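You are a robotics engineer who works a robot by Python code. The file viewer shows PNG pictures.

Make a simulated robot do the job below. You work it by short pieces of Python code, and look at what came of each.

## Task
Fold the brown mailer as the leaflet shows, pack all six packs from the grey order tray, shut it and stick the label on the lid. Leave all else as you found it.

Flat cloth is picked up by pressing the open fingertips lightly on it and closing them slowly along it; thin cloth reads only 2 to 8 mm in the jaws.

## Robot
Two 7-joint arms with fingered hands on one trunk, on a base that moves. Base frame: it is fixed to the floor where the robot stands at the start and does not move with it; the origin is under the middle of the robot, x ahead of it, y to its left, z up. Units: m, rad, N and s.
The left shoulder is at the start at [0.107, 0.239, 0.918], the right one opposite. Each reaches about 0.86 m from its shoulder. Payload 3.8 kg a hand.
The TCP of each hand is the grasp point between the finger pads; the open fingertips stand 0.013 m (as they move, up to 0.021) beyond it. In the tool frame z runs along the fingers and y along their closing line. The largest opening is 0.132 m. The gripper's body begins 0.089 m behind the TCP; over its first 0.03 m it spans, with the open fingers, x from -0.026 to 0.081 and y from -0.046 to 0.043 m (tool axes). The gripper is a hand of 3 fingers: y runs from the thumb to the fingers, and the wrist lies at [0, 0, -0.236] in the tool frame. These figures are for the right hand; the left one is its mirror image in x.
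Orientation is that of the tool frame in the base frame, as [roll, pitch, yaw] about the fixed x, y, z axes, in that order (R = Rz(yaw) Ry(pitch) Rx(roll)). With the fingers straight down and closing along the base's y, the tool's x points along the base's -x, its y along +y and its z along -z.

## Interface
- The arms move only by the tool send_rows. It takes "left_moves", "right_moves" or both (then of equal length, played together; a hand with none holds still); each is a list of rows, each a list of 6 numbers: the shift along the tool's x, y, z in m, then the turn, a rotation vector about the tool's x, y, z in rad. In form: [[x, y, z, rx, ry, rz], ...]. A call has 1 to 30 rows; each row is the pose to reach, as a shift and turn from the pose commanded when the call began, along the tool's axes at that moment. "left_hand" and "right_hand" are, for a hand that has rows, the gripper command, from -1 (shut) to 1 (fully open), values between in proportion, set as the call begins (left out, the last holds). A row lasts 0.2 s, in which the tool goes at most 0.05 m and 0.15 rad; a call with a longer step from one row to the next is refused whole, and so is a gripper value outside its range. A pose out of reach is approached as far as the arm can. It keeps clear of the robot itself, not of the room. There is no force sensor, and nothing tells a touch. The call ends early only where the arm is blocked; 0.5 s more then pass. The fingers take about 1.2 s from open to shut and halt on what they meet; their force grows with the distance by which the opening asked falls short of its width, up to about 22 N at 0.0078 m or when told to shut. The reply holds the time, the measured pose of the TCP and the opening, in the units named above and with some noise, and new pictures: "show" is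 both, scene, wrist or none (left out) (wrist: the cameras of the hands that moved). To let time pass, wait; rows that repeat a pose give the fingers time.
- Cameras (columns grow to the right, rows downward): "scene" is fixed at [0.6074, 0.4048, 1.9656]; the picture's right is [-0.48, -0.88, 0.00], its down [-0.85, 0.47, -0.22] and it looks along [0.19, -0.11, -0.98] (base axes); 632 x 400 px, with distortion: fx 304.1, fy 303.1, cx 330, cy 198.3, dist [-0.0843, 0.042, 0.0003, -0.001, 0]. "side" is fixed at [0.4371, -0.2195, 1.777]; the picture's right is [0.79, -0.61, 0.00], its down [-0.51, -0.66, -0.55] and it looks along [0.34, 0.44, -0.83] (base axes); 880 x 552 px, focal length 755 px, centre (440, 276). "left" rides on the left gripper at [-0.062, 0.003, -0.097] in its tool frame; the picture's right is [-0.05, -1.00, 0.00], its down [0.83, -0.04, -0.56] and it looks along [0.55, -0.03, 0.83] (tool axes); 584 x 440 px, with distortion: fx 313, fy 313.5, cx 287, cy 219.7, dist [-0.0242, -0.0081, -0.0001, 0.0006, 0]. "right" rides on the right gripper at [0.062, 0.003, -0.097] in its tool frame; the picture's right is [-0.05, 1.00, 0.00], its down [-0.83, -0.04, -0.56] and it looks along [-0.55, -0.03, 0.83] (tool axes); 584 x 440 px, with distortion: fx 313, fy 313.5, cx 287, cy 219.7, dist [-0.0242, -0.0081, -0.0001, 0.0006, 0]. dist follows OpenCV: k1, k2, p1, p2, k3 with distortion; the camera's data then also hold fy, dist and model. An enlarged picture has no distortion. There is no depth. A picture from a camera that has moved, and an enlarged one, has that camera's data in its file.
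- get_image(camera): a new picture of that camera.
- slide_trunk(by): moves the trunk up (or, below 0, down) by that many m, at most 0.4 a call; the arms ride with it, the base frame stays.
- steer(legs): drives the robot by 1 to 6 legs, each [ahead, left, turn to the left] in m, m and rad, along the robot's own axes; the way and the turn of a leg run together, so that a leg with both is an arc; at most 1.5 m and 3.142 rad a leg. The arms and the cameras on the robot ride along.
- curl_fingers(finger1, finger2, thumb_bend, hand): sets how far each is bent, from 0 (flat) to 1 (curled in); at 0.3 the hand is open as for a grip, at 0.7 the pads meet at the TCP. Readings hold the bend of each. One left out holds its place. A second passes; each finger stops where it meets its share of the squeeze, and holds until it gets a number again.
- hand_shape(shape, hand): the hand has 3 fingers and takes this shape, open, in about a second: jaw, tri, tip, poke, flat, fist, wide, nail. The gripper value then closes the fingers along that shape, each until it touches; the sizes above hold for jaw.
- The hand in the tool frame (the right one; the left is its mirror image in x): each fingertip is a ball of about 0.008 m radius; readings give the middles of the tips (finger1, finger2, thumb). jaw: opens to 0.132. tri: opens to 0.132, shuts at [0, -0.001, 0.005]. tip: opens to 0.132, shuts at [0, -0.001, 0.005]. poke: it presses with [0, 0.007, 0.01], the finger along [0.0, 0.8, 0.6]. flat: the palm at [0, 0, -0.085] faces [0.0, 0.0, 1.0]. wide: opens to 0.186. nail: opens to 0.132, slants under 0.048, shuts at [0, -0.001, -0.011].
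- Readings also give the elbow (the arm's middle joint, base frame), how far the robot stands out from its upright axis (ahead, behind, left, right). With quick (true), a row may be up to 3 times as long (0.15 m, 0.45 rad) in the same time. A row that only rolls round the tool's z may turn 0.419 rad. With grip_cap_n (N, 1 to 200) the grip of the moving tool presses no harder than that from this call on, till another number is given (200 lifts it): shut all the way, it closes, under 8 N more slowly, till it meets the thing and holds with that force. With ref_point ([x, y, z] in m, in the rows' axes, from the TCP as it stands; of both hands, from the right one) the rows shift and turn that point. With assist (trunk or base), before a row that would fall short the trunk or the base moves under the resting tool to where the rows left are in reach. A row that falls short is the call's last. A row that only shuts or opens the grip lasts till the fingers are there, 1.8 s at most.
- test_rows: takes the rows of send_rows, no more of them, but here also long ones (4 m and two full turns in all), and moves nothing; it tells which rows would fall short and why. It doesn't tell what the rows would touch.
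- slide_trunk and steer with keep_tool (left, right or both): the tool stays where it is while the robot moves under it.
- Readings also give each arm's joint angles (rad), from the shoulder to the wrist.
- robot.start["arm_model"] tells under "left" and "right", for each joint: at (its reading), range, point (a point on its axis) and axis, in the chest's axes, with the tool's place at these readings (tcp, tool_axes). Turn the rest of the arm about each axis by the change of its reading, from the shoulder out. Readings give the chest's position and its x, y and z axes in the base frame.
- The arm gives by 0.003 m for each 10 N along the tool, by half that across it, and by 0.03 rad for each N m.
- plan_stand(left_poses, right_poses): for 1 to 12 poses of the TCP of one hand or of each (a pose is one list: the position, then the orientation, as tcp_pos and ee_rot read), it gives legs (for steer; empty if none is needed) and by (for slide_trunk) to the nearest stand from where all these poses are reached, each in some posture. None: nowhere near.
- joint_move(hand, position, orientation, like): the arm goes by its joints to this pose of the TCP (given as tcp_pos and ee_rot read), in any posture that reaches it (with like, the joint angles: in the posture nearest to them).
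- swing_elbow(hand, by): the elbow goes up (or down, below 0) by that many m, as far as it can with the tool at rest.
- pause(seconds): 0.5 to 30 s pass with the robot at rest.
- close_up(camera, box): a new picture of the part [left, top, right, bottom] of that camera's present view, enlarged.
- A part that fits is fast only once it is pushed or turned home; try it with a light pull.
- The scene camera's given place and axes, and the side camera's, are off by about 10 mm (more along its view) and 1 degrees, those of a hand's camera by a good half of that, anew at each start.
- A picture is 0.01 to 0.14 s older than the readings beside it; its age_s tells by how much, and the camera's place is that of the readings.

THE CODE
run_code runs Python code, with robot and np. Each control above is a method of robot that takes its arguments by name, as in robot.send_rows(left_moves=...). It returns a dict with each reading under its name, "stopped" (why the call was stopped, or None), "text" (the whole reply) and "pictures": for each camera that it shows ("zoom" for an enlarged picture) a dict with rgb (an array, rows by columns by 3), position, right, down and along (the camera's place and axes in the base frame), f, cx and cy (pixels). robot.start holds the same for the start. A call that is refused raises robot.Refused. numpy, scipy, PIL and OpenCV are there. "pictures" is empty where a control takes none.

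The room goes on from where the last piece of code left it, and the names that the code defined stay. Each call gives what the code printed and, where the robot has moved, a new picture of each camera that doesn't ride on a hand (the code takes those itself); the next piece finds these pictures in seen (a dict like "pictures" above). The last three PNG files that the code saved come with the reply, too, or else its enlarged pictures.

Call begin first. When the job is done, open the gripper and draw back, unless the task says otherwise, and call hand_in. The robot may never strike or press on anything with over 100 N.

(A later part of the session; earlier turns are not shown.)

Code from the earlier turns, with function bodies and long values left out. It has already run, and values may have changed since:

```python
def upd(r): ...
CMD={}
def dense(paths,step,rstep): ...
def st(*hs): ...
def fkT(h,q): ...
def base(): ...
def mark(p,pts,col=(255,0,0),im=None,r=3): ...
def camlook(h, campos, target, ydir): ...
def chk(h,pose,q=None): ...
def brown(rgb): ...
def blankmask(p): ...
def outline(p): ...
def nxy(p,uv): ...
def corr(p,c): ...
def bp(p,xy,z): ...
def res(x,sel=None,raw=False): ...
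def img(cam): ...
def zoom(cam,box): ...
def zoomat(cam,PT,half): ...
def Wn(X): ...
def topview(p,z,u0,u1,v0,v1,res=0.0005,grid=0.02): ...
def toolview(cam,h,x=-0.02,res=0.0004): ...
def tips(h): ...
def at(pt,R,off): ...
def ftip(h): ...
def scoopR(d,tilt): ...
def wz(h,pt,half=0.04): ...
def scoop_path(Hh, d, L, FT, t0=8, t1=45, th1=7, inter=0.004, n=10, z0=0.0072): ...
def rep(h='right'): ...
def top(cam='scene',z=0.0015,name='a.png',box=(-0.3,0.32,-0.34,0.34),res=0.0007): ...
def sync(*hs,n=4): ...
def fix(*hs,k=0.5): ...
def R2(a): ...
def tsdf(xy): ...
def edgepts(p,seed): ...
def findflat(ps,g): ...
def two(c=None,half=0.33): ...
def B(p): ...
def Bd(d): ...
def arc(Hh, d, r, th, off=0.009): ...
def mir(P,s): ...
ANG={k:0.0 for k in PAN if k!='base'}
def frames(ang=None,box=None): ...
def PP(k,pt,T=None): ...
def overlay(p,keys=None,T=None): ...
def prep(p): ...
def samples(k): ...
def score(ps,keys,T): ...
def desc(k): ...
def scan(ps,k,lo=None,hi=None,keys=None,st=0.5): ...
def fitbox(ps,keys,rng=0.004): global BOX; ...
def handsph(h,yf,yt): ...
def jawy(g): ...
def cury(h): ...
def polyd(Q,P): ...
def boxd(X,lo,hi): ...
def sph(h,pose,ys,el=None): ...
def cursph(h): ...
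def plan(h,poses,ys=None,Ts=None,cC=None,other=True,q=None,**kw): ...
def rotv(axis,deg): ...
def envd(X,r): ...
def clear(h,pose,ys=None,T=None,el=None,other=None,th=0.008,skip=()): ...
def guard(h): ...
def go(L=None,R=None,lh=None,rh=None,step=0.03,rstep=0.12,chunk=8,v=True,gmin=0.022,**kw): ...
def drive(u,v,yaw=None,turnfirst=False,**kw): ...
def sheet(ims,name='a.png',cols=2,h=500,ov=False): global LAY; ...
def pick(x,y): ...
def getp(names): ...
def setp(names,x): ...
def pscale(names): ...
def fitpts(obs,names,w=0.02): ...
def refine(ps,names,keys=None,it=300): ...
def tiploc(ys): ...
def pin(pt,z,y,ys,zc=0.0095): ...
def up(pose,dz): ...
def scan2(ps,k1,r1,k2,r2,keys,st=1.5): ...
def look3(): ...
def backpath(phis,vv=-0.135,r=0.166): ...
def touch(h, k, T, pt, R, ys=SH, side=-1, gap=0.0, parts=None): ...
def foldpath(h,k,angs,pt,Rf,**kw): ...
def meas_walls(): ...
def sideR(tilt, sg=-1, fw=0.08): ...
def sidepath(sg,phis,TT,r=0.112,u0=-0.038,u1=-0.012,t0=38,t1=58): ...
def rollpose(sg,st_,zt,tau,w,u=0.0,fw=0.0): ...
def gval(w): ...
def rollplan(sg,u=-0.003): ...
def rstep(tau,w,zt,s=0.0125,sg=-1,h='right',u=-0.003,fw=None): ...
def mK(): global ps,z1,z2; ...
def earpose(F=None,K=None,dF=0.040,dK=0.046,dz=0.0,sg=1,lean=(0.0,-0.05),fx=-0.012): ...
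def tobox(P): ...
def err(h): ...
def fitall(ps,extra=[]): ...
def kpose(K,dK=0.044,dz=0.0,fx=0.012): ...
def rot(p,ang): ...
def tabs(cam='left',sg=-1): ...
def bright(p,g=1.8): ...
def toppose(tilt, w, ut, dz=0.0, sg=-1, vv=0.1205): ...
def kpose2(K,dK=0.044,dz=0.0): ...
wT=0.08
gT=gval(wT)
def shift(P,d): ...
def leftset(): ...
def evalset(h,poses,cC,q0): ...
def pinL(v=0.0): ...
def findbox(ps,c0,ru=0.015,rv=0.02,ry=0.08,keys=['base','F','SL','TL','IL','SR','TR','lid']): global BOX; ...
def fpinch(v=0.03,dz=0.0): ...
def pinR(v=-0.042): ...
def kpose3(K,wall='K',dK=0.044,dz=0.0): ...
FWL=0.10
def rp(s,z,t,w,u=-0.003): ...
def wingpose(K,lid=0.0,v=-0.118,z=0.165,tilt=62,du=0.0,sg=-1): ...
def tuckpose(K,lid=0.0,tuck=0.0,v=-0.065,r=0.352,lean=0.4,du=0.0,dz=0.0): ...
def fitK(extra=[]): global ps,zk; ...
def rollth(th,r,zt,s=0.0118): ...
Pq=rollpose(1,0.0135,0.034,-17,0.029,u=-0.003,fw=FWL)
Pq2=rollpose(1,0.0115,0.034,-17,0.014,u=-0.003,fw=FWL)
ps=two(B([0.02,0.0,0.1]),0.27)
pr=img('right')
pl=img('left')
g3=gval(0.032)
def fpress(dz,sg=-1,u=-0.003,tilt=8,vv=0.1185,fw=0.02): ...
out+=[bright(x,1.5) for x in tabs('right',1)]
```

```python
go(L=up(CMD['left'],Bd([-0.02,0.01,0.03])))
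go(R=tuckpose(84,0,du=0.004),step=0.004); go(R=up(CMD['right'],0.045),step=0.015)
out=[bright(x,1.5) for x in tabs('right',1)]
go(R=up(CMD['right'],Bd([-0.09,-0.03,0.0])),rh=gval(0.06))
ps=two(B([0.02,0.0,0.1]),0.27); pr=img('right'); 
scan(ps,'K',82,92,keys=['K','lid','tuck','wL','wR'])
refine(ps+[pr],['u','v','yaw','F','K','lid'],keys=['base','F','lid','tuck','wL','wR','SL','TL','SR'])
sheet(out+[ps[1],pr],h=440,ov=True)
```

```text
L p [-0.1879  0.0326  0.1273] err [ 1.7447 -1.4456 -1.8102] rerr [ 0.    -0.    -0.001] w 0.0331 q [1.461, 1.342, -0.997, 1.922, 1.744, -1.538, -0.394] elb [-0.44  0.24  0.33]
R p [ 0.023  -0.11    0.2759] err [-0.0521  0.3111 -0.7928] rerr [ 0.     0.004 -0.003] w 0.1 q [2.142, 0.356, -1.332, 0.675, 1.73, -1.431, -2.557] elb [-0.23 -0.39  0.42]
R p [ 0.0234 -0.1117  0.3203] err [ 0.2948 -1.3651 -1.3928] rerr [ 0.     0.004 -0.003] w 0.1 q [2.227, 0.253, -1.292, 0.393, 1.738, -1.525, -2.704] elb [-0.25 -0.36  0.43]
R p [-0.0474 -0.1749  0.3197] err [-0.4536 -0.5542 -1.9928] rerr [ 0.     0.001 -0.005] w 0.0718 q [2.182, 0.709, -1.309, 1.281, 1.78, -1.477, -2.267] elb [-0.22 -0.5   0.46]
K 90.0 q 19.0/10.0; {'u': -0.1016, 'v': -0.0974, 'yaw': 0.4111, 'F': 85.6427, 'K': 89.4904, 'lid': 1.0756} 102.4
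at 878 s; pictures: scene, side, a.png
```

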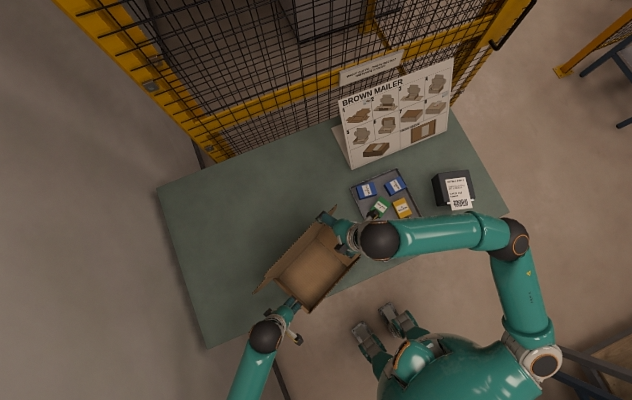

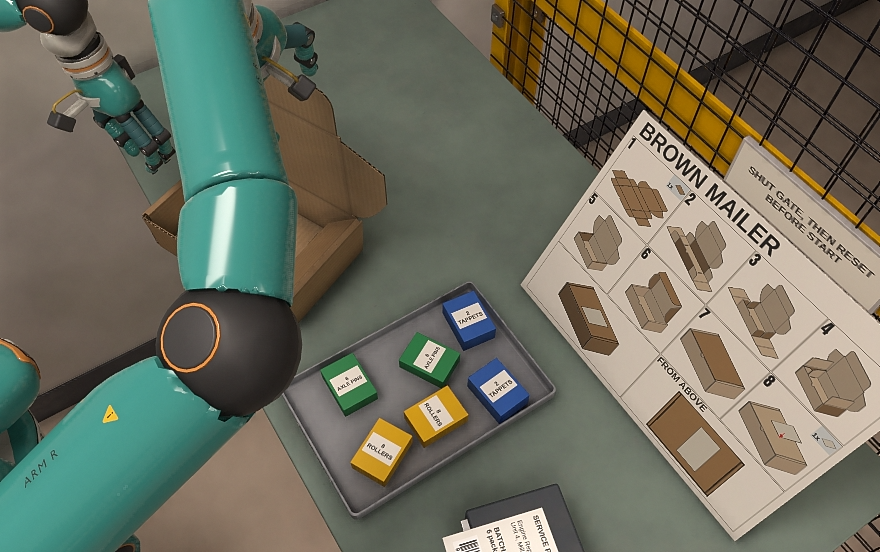

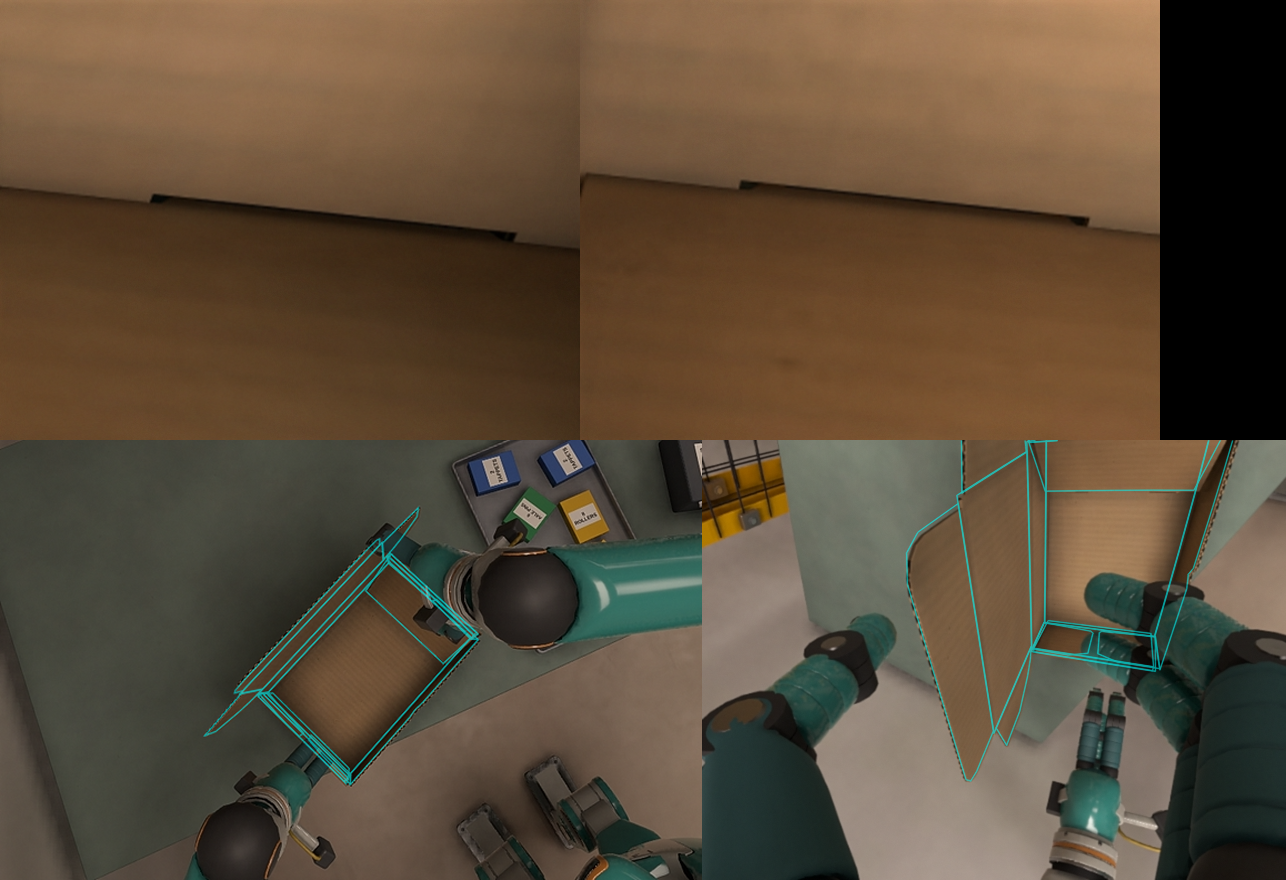

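```python
FWR=0.06
def rr(t,w,z,s=0.0125,u=-0.003): return rollpose(-1,s,z,t,w,u=u,fw=FWR)
R0=rr(12,0.062,0.036,s=0.015)
Rp1=[up(CMD['right'],Bd([-0.05,-0.01,0])),up(R0,Bd([-0.025,0,0.17])),up(R0,0.07),R0]
q=plan('right',dense({'right':Rp1},0.06,0.3)['right'],ys=jawy(gval(0.062)))
plan('right',[rr(-15,0.029,0.034),rr(4,0.008,0.039,s=0.0098)],ys=jawy(gval(0.029)),q=q,skip=('IR','SR','eFR','eKR'))
PT=toppose(66,wT,0.037); PV=shift(toppose(50,wT,0.037),[0,0.085,0.014])
Lp=[up(CMD['left'],Bd([-0.02,-0.02,0.03])),shift(toppose(15,0.03,0.0),[-0.02,0.17,0.07]),shift(toppose(40,0.03,0.02),[0,0.10,0.05]),PV]
print('L'); q=plan('left',dense({'left':Lp},0.06,0.3)['left'],ys=jawy(g3),other=False)
plan('left',[PV,shift(PT,[0,0.03,0.009]),PT],ys=jawy(gT),other=False,q=q)
```

```text
0 [-0.089 -0.203  0.322] q [ 2.2  0.8 -1.3  1.5  1.8 -1.5 -2.1]  el [-0.23 -0.54  0.46] {}
1 [-0.088 -0.203  0.304] q [ 2.2  0.8 -1.3  1.5  1.8 -1.5 -1.9]  el [-0.23 -0.53  0.46] {}
2 [-0.088 -0.203  0.287] q [ 2.2  0.8 -1.4  1.5  1.9 -1.5 -1.7]  el [-0.23 -0.53  0.46] {}
3 [-0.088 -0.202  0.27 ] q [ 2.2  0.8 -1.4  1.4  1.9 -1.5 -1.4]  el [-0.22 -0.52  0.45] {}
4 [-0.088 -0.202  0.253] q [ 2.1  0.8 -1.4  1.4  2.  -1.5 -1.2]  el [-0.22 -0.52  0.44] {}
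5 [-0.087 -0.202  0.235] q [ 2.1  0.8 -1.4  1.4  2.  -1.5 -1. ]  el [-0.21 -0.52  0.43] {}
6 [-0.087 -0.201  0.218] q [ 2.1  0.8 -1.5  1.4  2.1 -1.4 -0.8]  el [-0.21 -0.52  0.43] {}
7 [-0.076 -0.196  0.168] q [ 2.   0.7 -1.5  1.3  2.  -1.3 -0.8]  el [-0.2  -0.51  0.4 ] {}
8 [-0.064 -0.191  0.118] q [ 1.9  0.7 -1.5  1.3  2.  -1.3 -0.8]  el [-0.2  -0.51  0.37] {}
9 [-0.064 -0.191  0.083] q [ 1.9  0.7 -1.6  1.3  1.9 -1.2 -0.8]  el [-0.19 -0.51  0.36] {'ttip>SR': 3, 'ttip>TR': 4}
10 [-0.064 -0.191  0.048] q [ 1.8  0.6 -1.6  1.3  1.9 -1.2 -0.8]  el [-0.19 -0.5   0.34] {'ttip>eFR': 6, 'ttip>eKR': 8, 'ttip>SR': 5}
0 [-0.059 -0.203  0.032] q [ 2.   0.4 -1.8  1.2  1.7 -1.4 -0.7]  el [-0.2  -0.41  0.35] {'tM>TR': 8}
1 [-0.056 -0.21   0.044] q [ 1.9  0.6 -1.6  1.3  1.8 -1.2 -0.8]  el [-0.19 -0.49  0.35] {}
L
0 [-0.2    0.008  0.159] q [ 1.5  1.3 -1.   2.   1.8 -1.6 -0.3]  el [-0.43  0.24  0.34] {}
1 [-0.194 -0.005  0.159] q [ 1.5  1.3 -1.   2.   1.8 -1.6 -0.5]  el [-0.43  0.23  0.34] {}
2 [-0.187 -0.018  0.16 ] q [ 1.5  1.3 -0.9  1.9  1.8 -1.6 -0.8]  el [-0.42  0.23  0.33] {}
3 [-0.181 -0.03   0.16 ] q [ 1.5  1.2 -0.9  1.9  1.8 -1.6 -1. ]  el [-0.41  0.22  0.32] {}
4 [-0.174 -0.043  0.161] q [ 1.5  1.2 -0.9  1.9  1.8 -1.6 -1.3]  el [-0.4   0.22  0.32] {}
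5 [-0.168 -0.056  0.161] q [ 1.5  1.1 -0.9  1.8  1.8 -1.6 -1.6]  el [-0.39  0.21  0.31] {}
6 [-0.162 -0.069  0.161] q [ 1.5  1.1 -0.9  1.8  1.8 -1.6 -1.8]  el [-0.37  0.2   0.31] {}
7 [-0.129 -0.092  0.152] q [ 1.4  1.  -0.8  1.7  1.8 -1.4 -1.9]  el [-0.37  0.2   0.28] {}
8 [-0.097 -0.115  0.143] q [ 1.3  1.  -0.8  1.6  1.9 -1.3 -2. ]  el [-0.37  0.19  0.25] {}
9 [-0.099 -0.132  0.107] q [ 1.1  1.  -0.7  1.7  1.8 -1.  -2.1]  el [-0.4  0.2  0.2] {}
0 [-0.099 -0.132  0.107] q [ 1.1  1.  -0.7  1.7  1.8 -1.  -2.1]  el [-0.4  0.2  0.2] {}
1 [-0.077 -0.182  0.102] q [ 1.   0.8 -0.7  1.7  1.8 -0.8 -2.2]  el [-0.4   0.18  0.15] {}
2 [-0.065 -0.209  0.093] q [ 1.   0.8 -0.7  1.6  1.8 -0.8 -2.2]  el [-0.39  0.16  0.14] {'ftip>eFR': 6, 'ttip>eKR': 7, 'ftip>SR': 6, 'ttip>SR': 4, 'ftip>TR': 0, 'ttip>TR': -2, 'tD>TR': 6, 'ftip>IR': 0, 'ttip>IR': -2, 'tD>IR': 6}
at 878 s; pictures: none, as the robot has not moved
```

```python
go(R=Rp1[:3],rh=gval(0.066))
go(L=Lp[:3],lh=gval(0.03)); go(L=PV,lh=gT,step=0.015)
pr=img('right'); pl=img('left'); c=B([0,-0.1,0.06]); z1=zoomat('scene',c,0.13); z2=zoomat('side',c,0.13)
scan([pr,pl,z1,z2],'SR',78,93,keys=['SR','TR']); refine([pr,pl,z1,z2],['SR','TR','IR'],keys=['SR','TR','IR'])
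sheet([pr,pl,z1,z2],h=500,ov=True)
```

```text
R p [-0.0638 -0.1906  0.1164] err [ 0.3106  0.9232 -1.822 ] rerr [-0.004  0.     0.001] w 0.0652 q [1.946, 0.674, -1.543, 1.316, 1.969, -1.264, -0.812] elb [-0.19 -0.5   0.38]
L p [-0.0974 -0.1146  0.1432] err [-0.1872  0.4869  0.4233] rerr [-0.004  0.001 -0.002] w 0.0297 q [1.307, 0.974, -0.756, 1.607, 1.869, -1.295, -2.009] elb [-0.37  0.19  0.25]
L p [-0.0996 -0.1316  0.1067] err [-0.5052  0.1901 -0.301 ] rerr [ 0.001  0.003 -0.004] w 0.0781 q [1.122, 0.984, -0.724, 1.733, 1.808, -1.044, -2.084] elb [-0.4   0.21  0.2 ]
SR 85.5 q 14.5/10.3; {'SR': 85.2664, 'TR': 69.1435, 'IR': 66.7637} 28.6
at 890 s; pictures: scene, side, a.png
```

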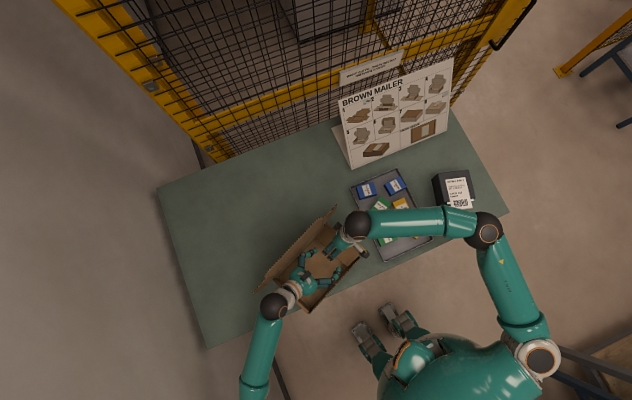

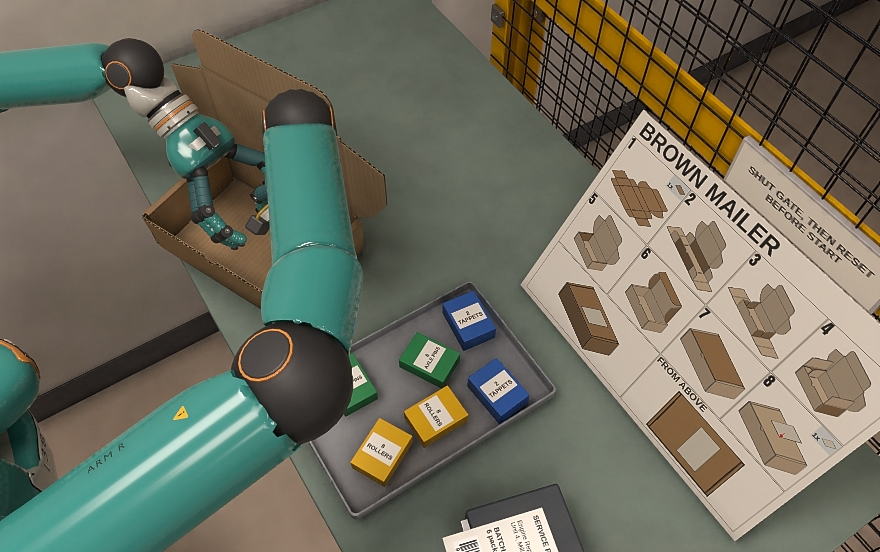

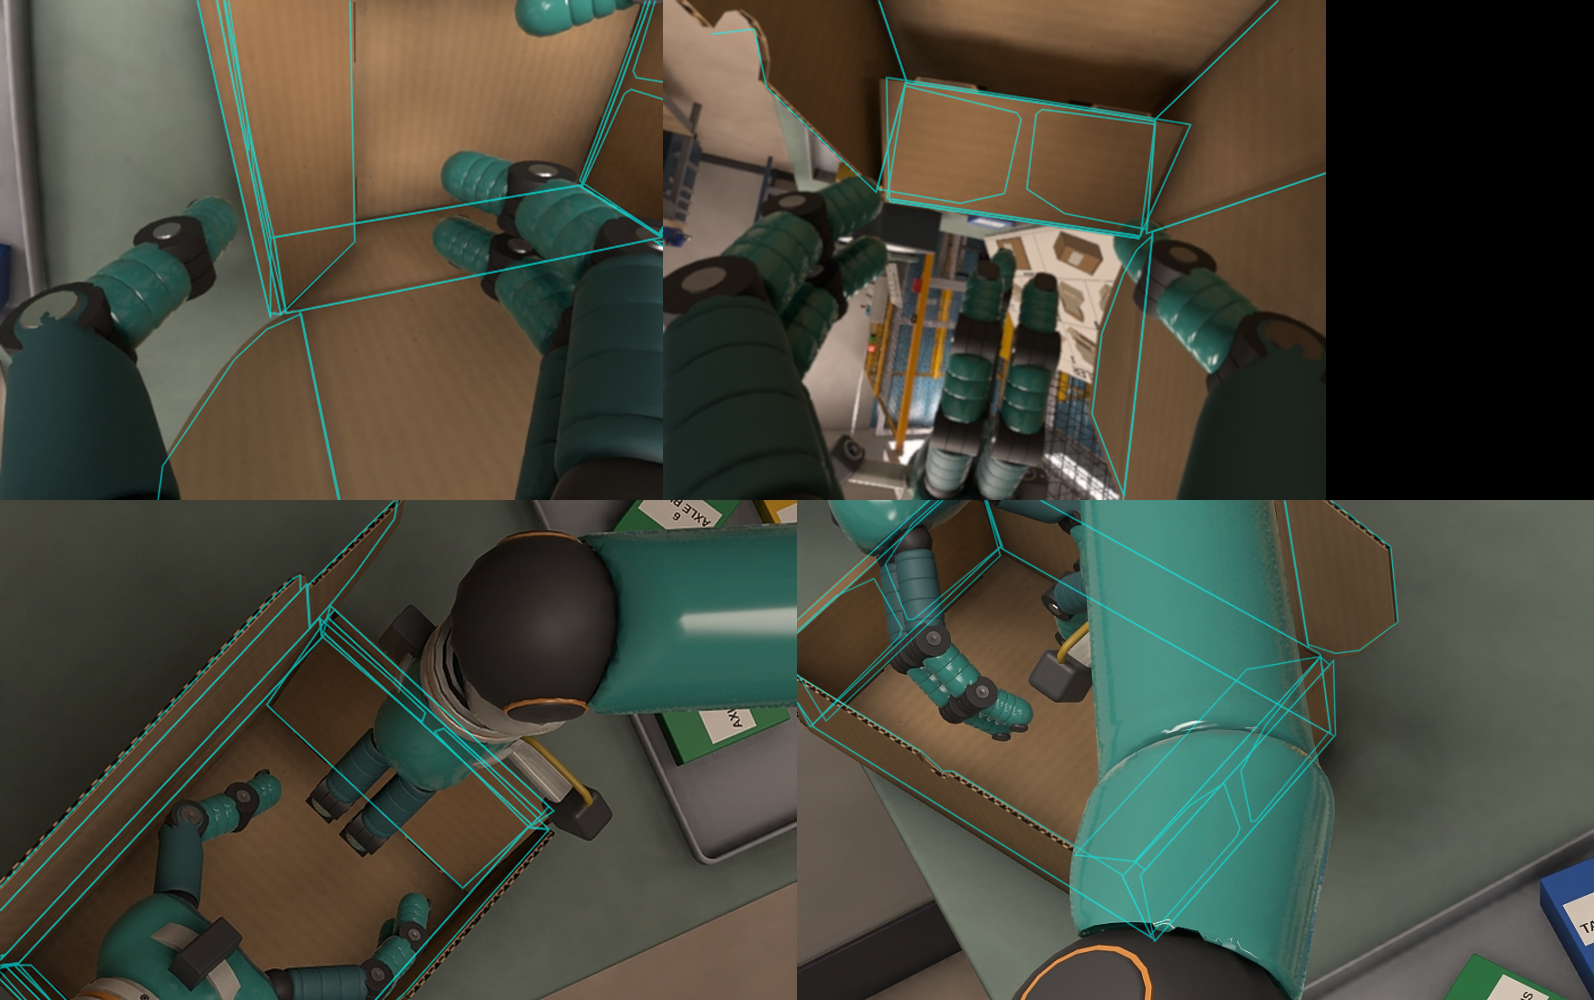

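```python
go(R=[up(rr(12,0.066,0.036,s=0.023),0.06),rr(12,0.066,0.036,s=0.021)],step=0.012)
out=[]
for a in [(45,0.046,0.036),(55,0.051,0.031),(66,0.055,0.025),(76,0.057,0.021)]:
    t,w,z,s=rollth(*a); rstep(t,w,z,s=s,sg=-1,h='right',u=-0.003,fw=FWR)
    if np.abs(err('right')).max()>3.8: print('resist'); break
upd(robot.pause(seconds=0.5)); st('right')
pl=img('left'); out=[bright(zoomat('left',B([s_*0.0415,-0.105,0.003]),0.03),1.6) for s_ in(-1,1)]
sheet([pl,img('right')]+out,h=500)
```

```text
R p [-0.0629 -0.195   0.0491] err [-0.4163  0.1904  0.4621] rerr [-0.004  0.     0.001] w 0.0652 q [1.848, 0.648, -1.588, 1.328, 1.899, -1.155, -0.812] elb [-0.19 -0.51  0.34]
R p [-0.0614 -0.1973  0.0475] err [0.0276 0.343  1.1479] rerr [ 0.003  0.002 -0.001] w 0.0501 q [1.838, 0.66, -1.583, 1.333, 1.901, -1.148, -0.822] elb [-0.19 -0.51  0.33]
R p [-0.06   -0.1979  0.039 ] err [1.0835 0.4468 0.3899] rerr [0.    0.001 0.   ] w 0.0258 q [1.864, 0.609, -1.621, 1.311, 1.857, -1.182, -0.778] elb [-0.19 -0.49  0.34]
R p [-0.0614 -0.1999  0.032 ] err [-1.336   0.9244  1.4241] rerr [-0.003  0.004 -0.002] w 0.0314 q [1.892, 0.578, -1.674, 1.304, 1.843, -1.189, -0.75] elb [-0.19 -0.48  0.35]
R p [-0.0584 -0.2035  0.025 ] err [ 0.0681  0.7627 -0.2442] rerr [ 0.001  0.    -0.003] w 0.0187 q [1.899, 0.553, -1.696, 1.293, 1.815, -1.204, -0.731] elb [-0.19 -0.47  0.34]
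R p [-0.0585 -0.2032  0.0255] err [0.0421 1.0615 0.2558] rerr [ 0.001  0.    -0.003] w 0.017 q [1.899, 0.553, -1.696, 1.293, 1.817, -1.206, -0.731] elb [-0.19 -0.47  0.34]
at 897 s; pictures: scene, side, a.png
```

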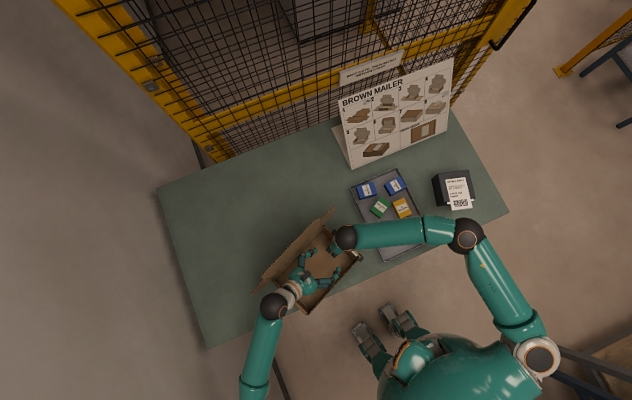

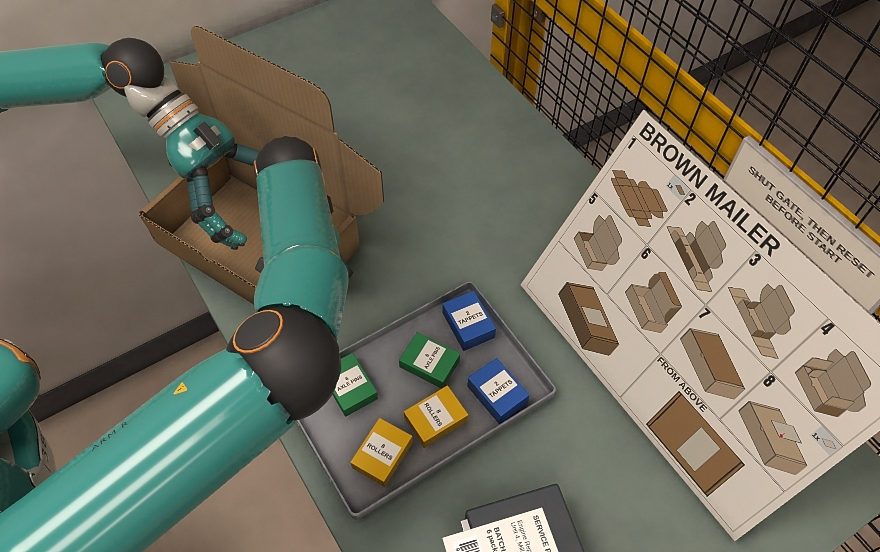

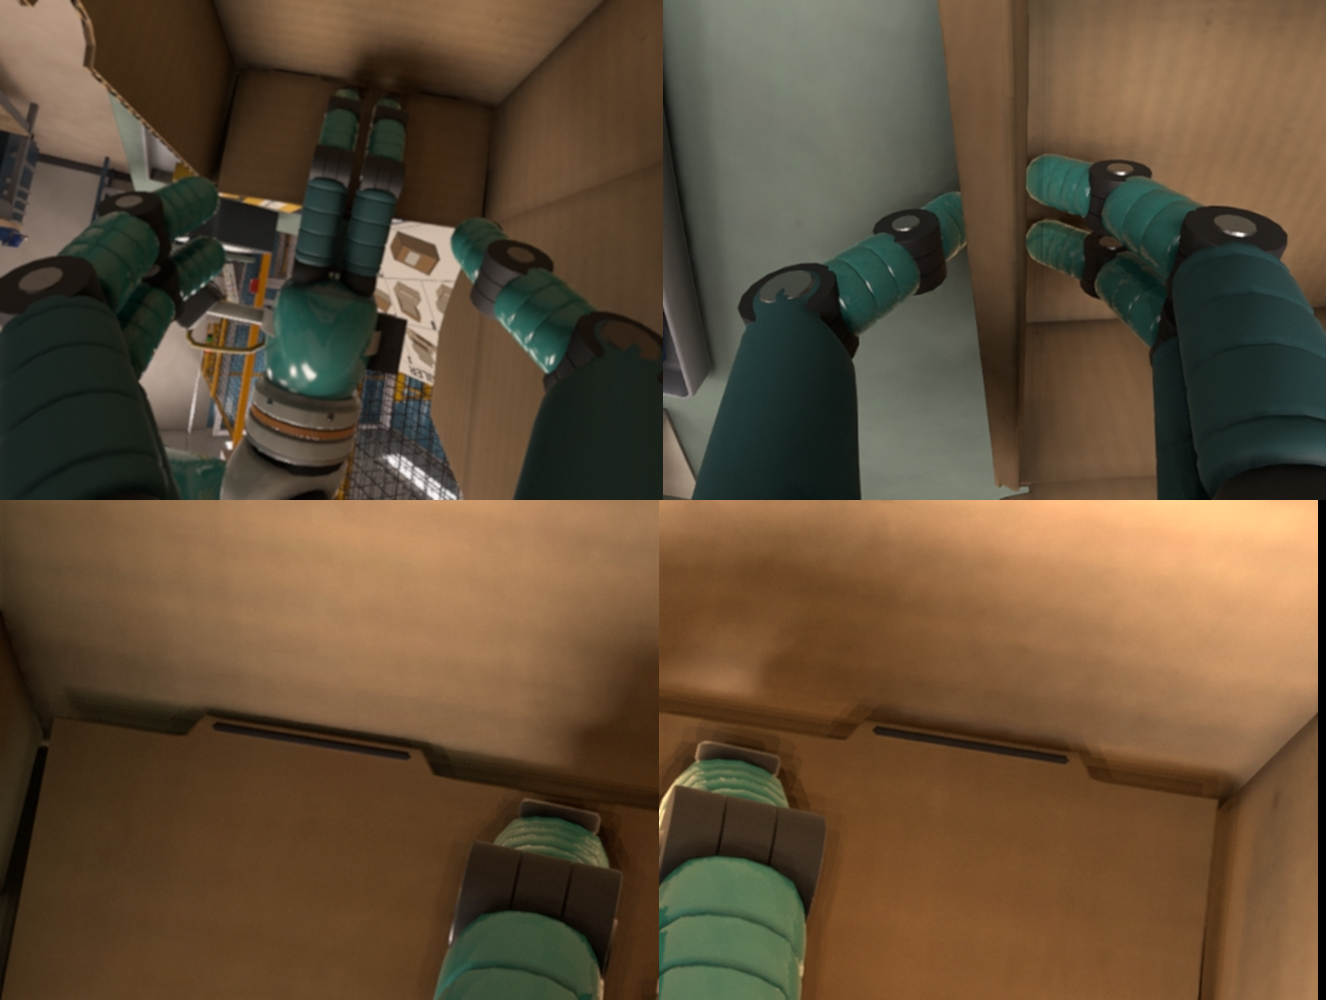

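```python
print(tobox(tips('right')))
Pq=rr(-6,0.011,0.024,s=0.0098)
go(R=Pq,step=0.002,rstep=0.04); go(R=Pq,rh=-1); upd(robot.pause(seconds=0.8)); st('right'); print(tobox(tips('right')))
out=[bright(x,1.6) for x in tabs()]
go(R=Pq,rh=-1,grip_cap_n=3); upd(robot.pause(seconds=1.0)); 
go(R=up(Pq,-0.005),step=0.0015); print(tobox(tips('right')))
out+=[bright(x,1.6) for x in tabs()]
sheet(out,h=480)
```

```text
[[-0.015  -0.098   0.0202]
 [ 0.0093 -0.0961  0.0212]
 [-0.0033 -0.1304  0.0212]]
R p [-0.0568 -0.2083  0.0273] err [-0.0165 -0.102   0.8447] rerr [ 0.005 -0.001 -0.002] w 0.0178 q [1.934, 0.497, -1.735, 1.264, 1.778, -1.267, -0.693] elb [-0.19 -0.45  0.35]
R p [-0.0568 -0.2079  0.0274] err [-0.0512  0.2965  0.9447] rerr [ 0.007 -0.001 -0.001] w 0.0133 q [1.934, 0.497, -1.735, 1.265, 1.778, -1.265, -0.693] elb [-0.19 -0.45  0.35]
R p [-0.0567 -0.2082  0.0273] err [0.0745 0.0063 0.8447] rerr [ 0.007 -0.001 -0.001] w 0.0118 q [1.934, 0.499, -1.735, 1.265, 1.778, -1.265, -0.693] elb [-0.19 -0.45  0.35]
[[-0.0152 -0.1093  0.0218]
 [ 0.0086 -0.1083  0.0234]
 [-0.0026 -0.1294  0.0265]]
R p [-0.0568 -0.2081  0.0272] err [-0.0338  0.0972  0.7447] rerr [ 0.005 -0.001 -0.002] w 0.0114 q [1.934, 0.497, -1.735, 1.265, 1.778, -1.265, -0.693] elb [-0.19 -0.45  0.35]
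R p [-0.0563 -0.2083  0.0211] err [ 0.4817 -0.0586 -0.3553] rerr [ 0.005 -0.001 -0.002] w 0.0106 q [1.927, 0.492, -1.738, 1.265, 1.77, -1.26, -0.686] elb [-0.2  -0.45  0.35]
[[-0.0143 -0.108   0.0142]
 [ 0.0096 -0.1072  0.0163]
 [-0.0024 -0.1333  0.0194]]
at 902 s; pictures: scene, side, a.png
```

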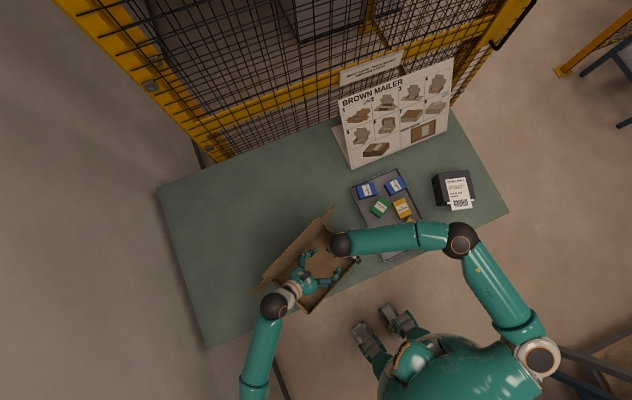

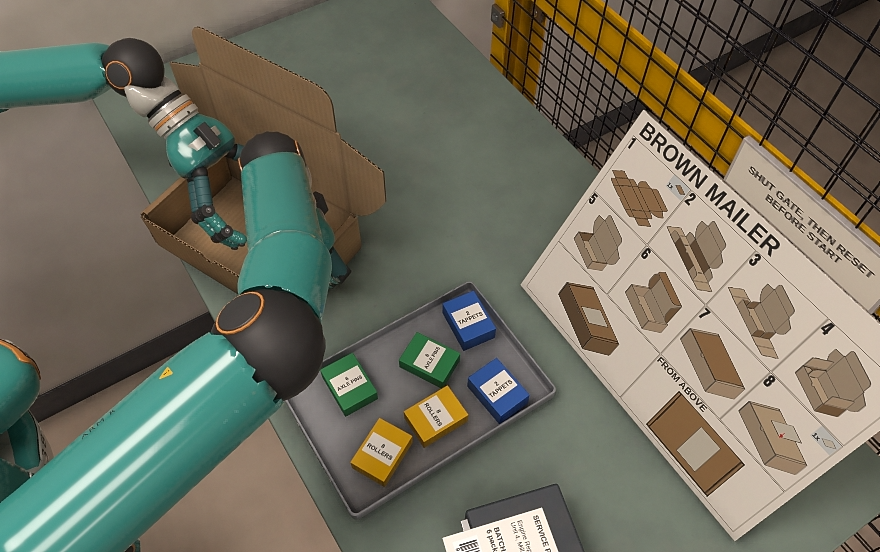

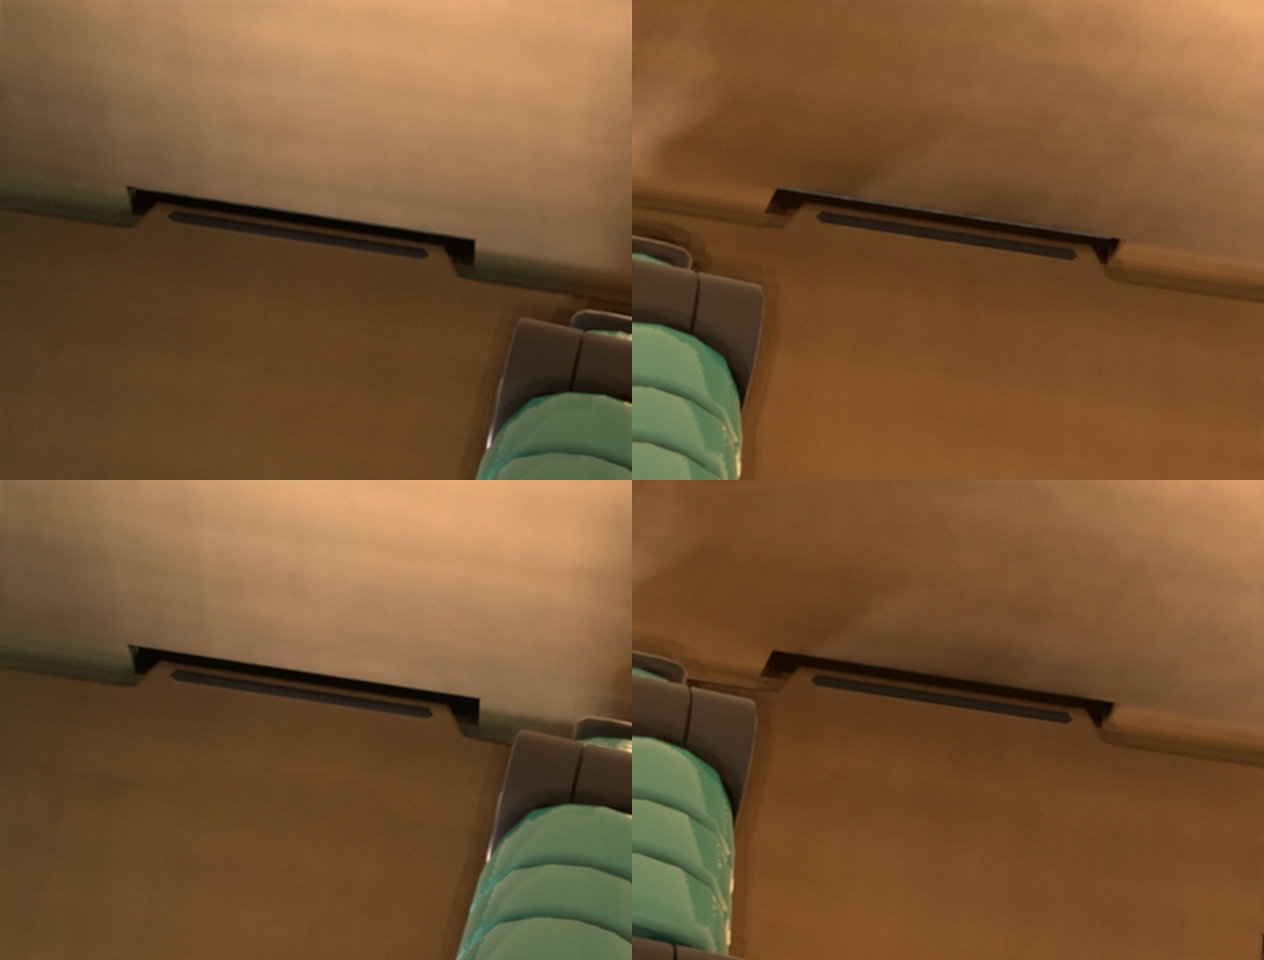

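```python
go(R=CMD['right'],rh=gval(0.02),grip_cap_n=200); upd(robot.pause(seconds=0.5))
Pq=rollpose(-1,0.0142,0.040,0,0.02,u=-0.003,fw=0.04)
go(R=Pq,step=0.004,rstep=0.04)
Pq=rollpose(-1,0.0092,0.040,0,0.010,u=-0.003,fw=0.04)
go(R=Pq,rh=-1,grip_cap_n=10); upd(robot.pause(seconds=1.0)); st('right'); print(tobox(tips('right')))
go(R=Pq,rh=-1,grip_cap_n=4)
out=[bright(x,1.6) for x in tabs()]
ps=two(B([0.02,0.0,0.1]),0.27); pr=img('right'); pl=img('left'); ANG.update(SR=90,TR=70,IR=111)
refine(ps+[pr,pl],['u','v','yaw','F','K','lid'],keys=['base','F','lid','tuck','wL','wR','SL','TL','SR'])
sheet(out+[pr,pl],h=480,ov=True)
```

```text
R p [-0.0564 -0.208   0.0206] err [ 0.356   0.2316 -0.8553] rerr [ 0.005 -0.001 -0.002] w 0.0192 q [1.927, 0.492, -1.738, 1.265, 1.77, -1.26, -0.686] elb [-0.2  -0.45  0.35]
R p [-0.0579 -0.2077  0.0427] err [-1.2416  0.6947 -1.2968] rerr [-0.003 -0.002 -0.001] w 0.021 q [1.915, 0.559, -1.672, 1.274, 1.833, -1.267, -0.752] elb [-0.19 -0.47  0.35]
R p [-0.0578 -0.2079  0.0426] err [-1.1246  0.5042 -1.3968] rerr [-0.002 -0.002 -0.001] w 0.0179 q [1.915, 0.557, -1.672, 1.274, 1.833, -1.267, -0.752] elb [-0.19 -0.47  0.35]
R p [-0.0579 -0.2077  0.0426] err [-1.2416  0.6947 -1.3968] rerr [-0.002 -0.002 -0.001] w 0.0118 q [1.915, 0.557, -1.672, 1.274, 1.833, -1.267, -0.752] elb [-0.19 -0.47  0.35]
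[[-0.0161 -0.109   0.0385]
 [ 0.0085 -0.1084  0.0384]
 [-0.0041 -0.1312  0.0407]]
R p [-0.0578 -0.2077  0.0426] err [-1.142   0.7034 -1.3968] rerr [-0.003 -0.001 -0.002] w 0.0109 q [1.915, 0.557, -1.672, 1.274, 1.833, -1.267, -0.752] elb [-0.19 -0.47  0.35]
{'u': -0.0992, 'v': -0.0978, 'yaw': 0.4181, 'F': 85.2678, 'K': 92.5671, 'lid': 0.2771} 74.0
at 908 s; pictures: scene, side, a.png
```

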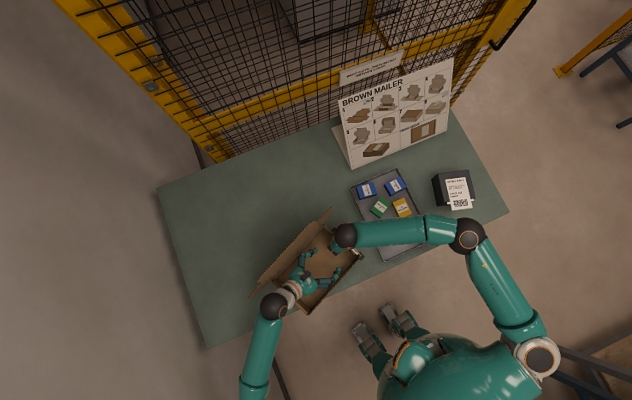

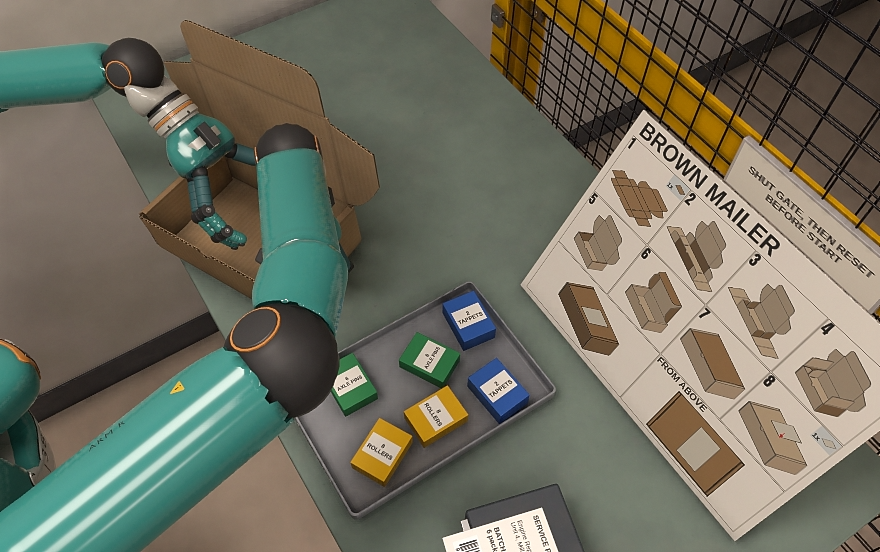

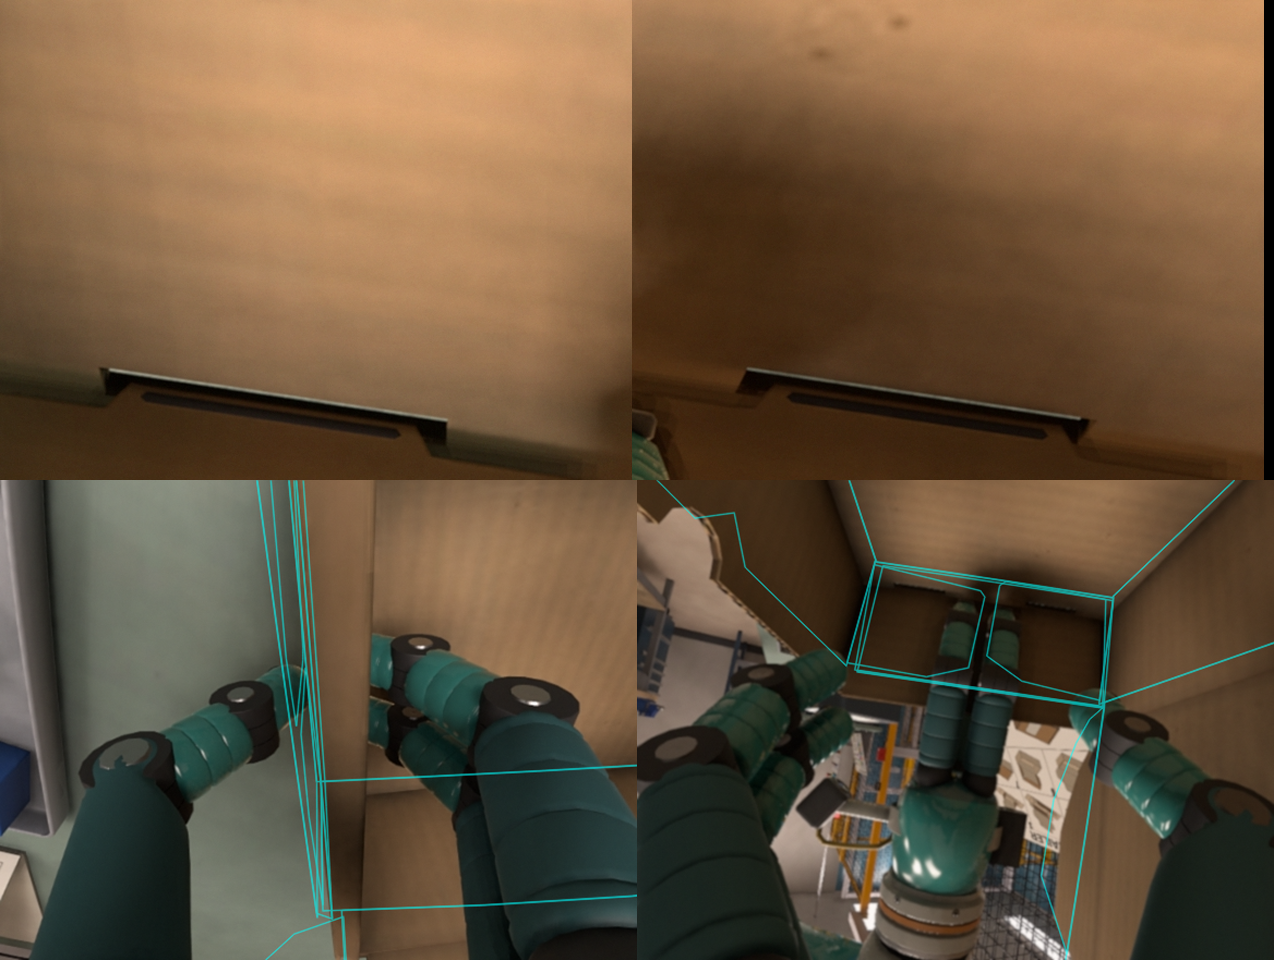

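```python
BOX=np.array([-0.1016,-0.0974,0.415]); ANG.update(F=86,K=89.5,lid=0.7)
Pn=pin(B([0.0,-0.022,0]),Bd([0.0,-0.5,-1]),Bd([-1,0,0]),jawy(gT))
plan('left',dense({'left':[up(Pn,Bd([0,0.0,0.06])),up(Pn,0.012),Pn]},0.04,0.2)['left'],ys=jawy(gT))
go(R=CMD['right'],rh=-1,grip_cap_n=3)
go(L=[up(Pn,Bd([0,0.0,0.06])),up(Pn,0.014)],step=0.015); go(L=up(Pn,-0.002),step=0.002); st('right')
out=[bright(x,1.6) for x in tabs()]
ps=two(B([0.02,0.0,0.1]),0.27); pr=img('right'); pl=img('left')
refine(ps+[pr,pl],['u','v','yaw','F','K','lid'],keys=['base','F','lid','tuck','wL','wR','SL','TL','SR']); print(tobox(tips('right')))
sheet(out+[pr,pl],h=480,ov=True)
```

```text
0 [-0.097 -0.127  0.097] q [ 1.2  1.  -0.8  1.7  1.8 -1.1 -2. ]  el [-0.39  0.2   0.22] {}
1 [-0.095 -0.122  0.086] q [ 1.3  0.9 -0.9  1.7  1.7 -1.2 -2. ]  el [-0.37  0.18  0.23] {}
2 [-0.093 -0.118  0.076] q [ 1.4  0.9 -0.9  1.6  1.7 -1.3 -2. ]  el [-0.35  0.17  0.24] {}
3 [-0.093 -0.118  0.052] q [ 1.3  0.9 -0.9  1.6  1.6 -1.3 -2. ]  el [-0.35  0.17  0.23] {}
4 [-0.093 -0.118  0.028] q [ 1.3  0.9 -1.   1.6  1.6 -1.3 -2. ]  el [-0.36  0.17  0.22] {}
5 [-0.093 -0.118  0.016] q [ 1.3  0.9 -1.   1.6  1.6 -1.2 -2. ]  el [-0.36  0.17  0.21] {'ftip>table': 1, 'ttip>table': 1, 'ftip>base': -1, 'ttip>base': -1, 'fD>base': 8, 'tD>base': 8}
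R p [-0.0578 -0.2078  0.0426] err [-1.1333  0.6038 -1.3968] rerr [-0.003 -0.001 -0.002] w 0.0097 q [1.915, 0.557, -1.674, 1.274, 1.831, -1.267, -0.752] elb [-0.19 -0.47  0.35]
L p [-0.0929 -0.1171  0.0303] err [-0.1455  0.4197  0.0662] rerr [ 0.001 -0.003 -0.004] w 0.0781 q [1.293, 0.873, -0.948, 1.593, 1.593, -1.271, -2.021] elb [-0.36  0.17  0.22]
L p [-0.0922 -0.118   0.0171] err [ 0.5305 -0.4248  2.8662] rerr [ 0.002 -0.006 -0.003] w 0.0794 q [1.283, 0.867, -0.974, 1.583, 1.588, -1.236, -2.035] elb [-0.35  0.17  0.22]
R p [-0.0569 -0.2098  0.042 ] err [-0.2535 -1.4275 -1.9968] rerr [-0.003 -0.001 -0.002] w 0.0085 q [1.913, 0.557, -1.672, 1.272, 1.833, -1.265, -0.754] elb [-0.19 -0.47  0.35]
{'u': -0.1028, 'v': -0.0977, 'yaw': 0.4128, 'F': 87.731, 'K': 89.0381, 'lid': 0.2945} 108.3
[[-0.015  -0.1102  0.036 ]
 [ 0.0098 -0.1106  0.0374]
 [-0.0031 -0.1353  0.0381]]
at 912 s; pictures: scene, side, a.png
```

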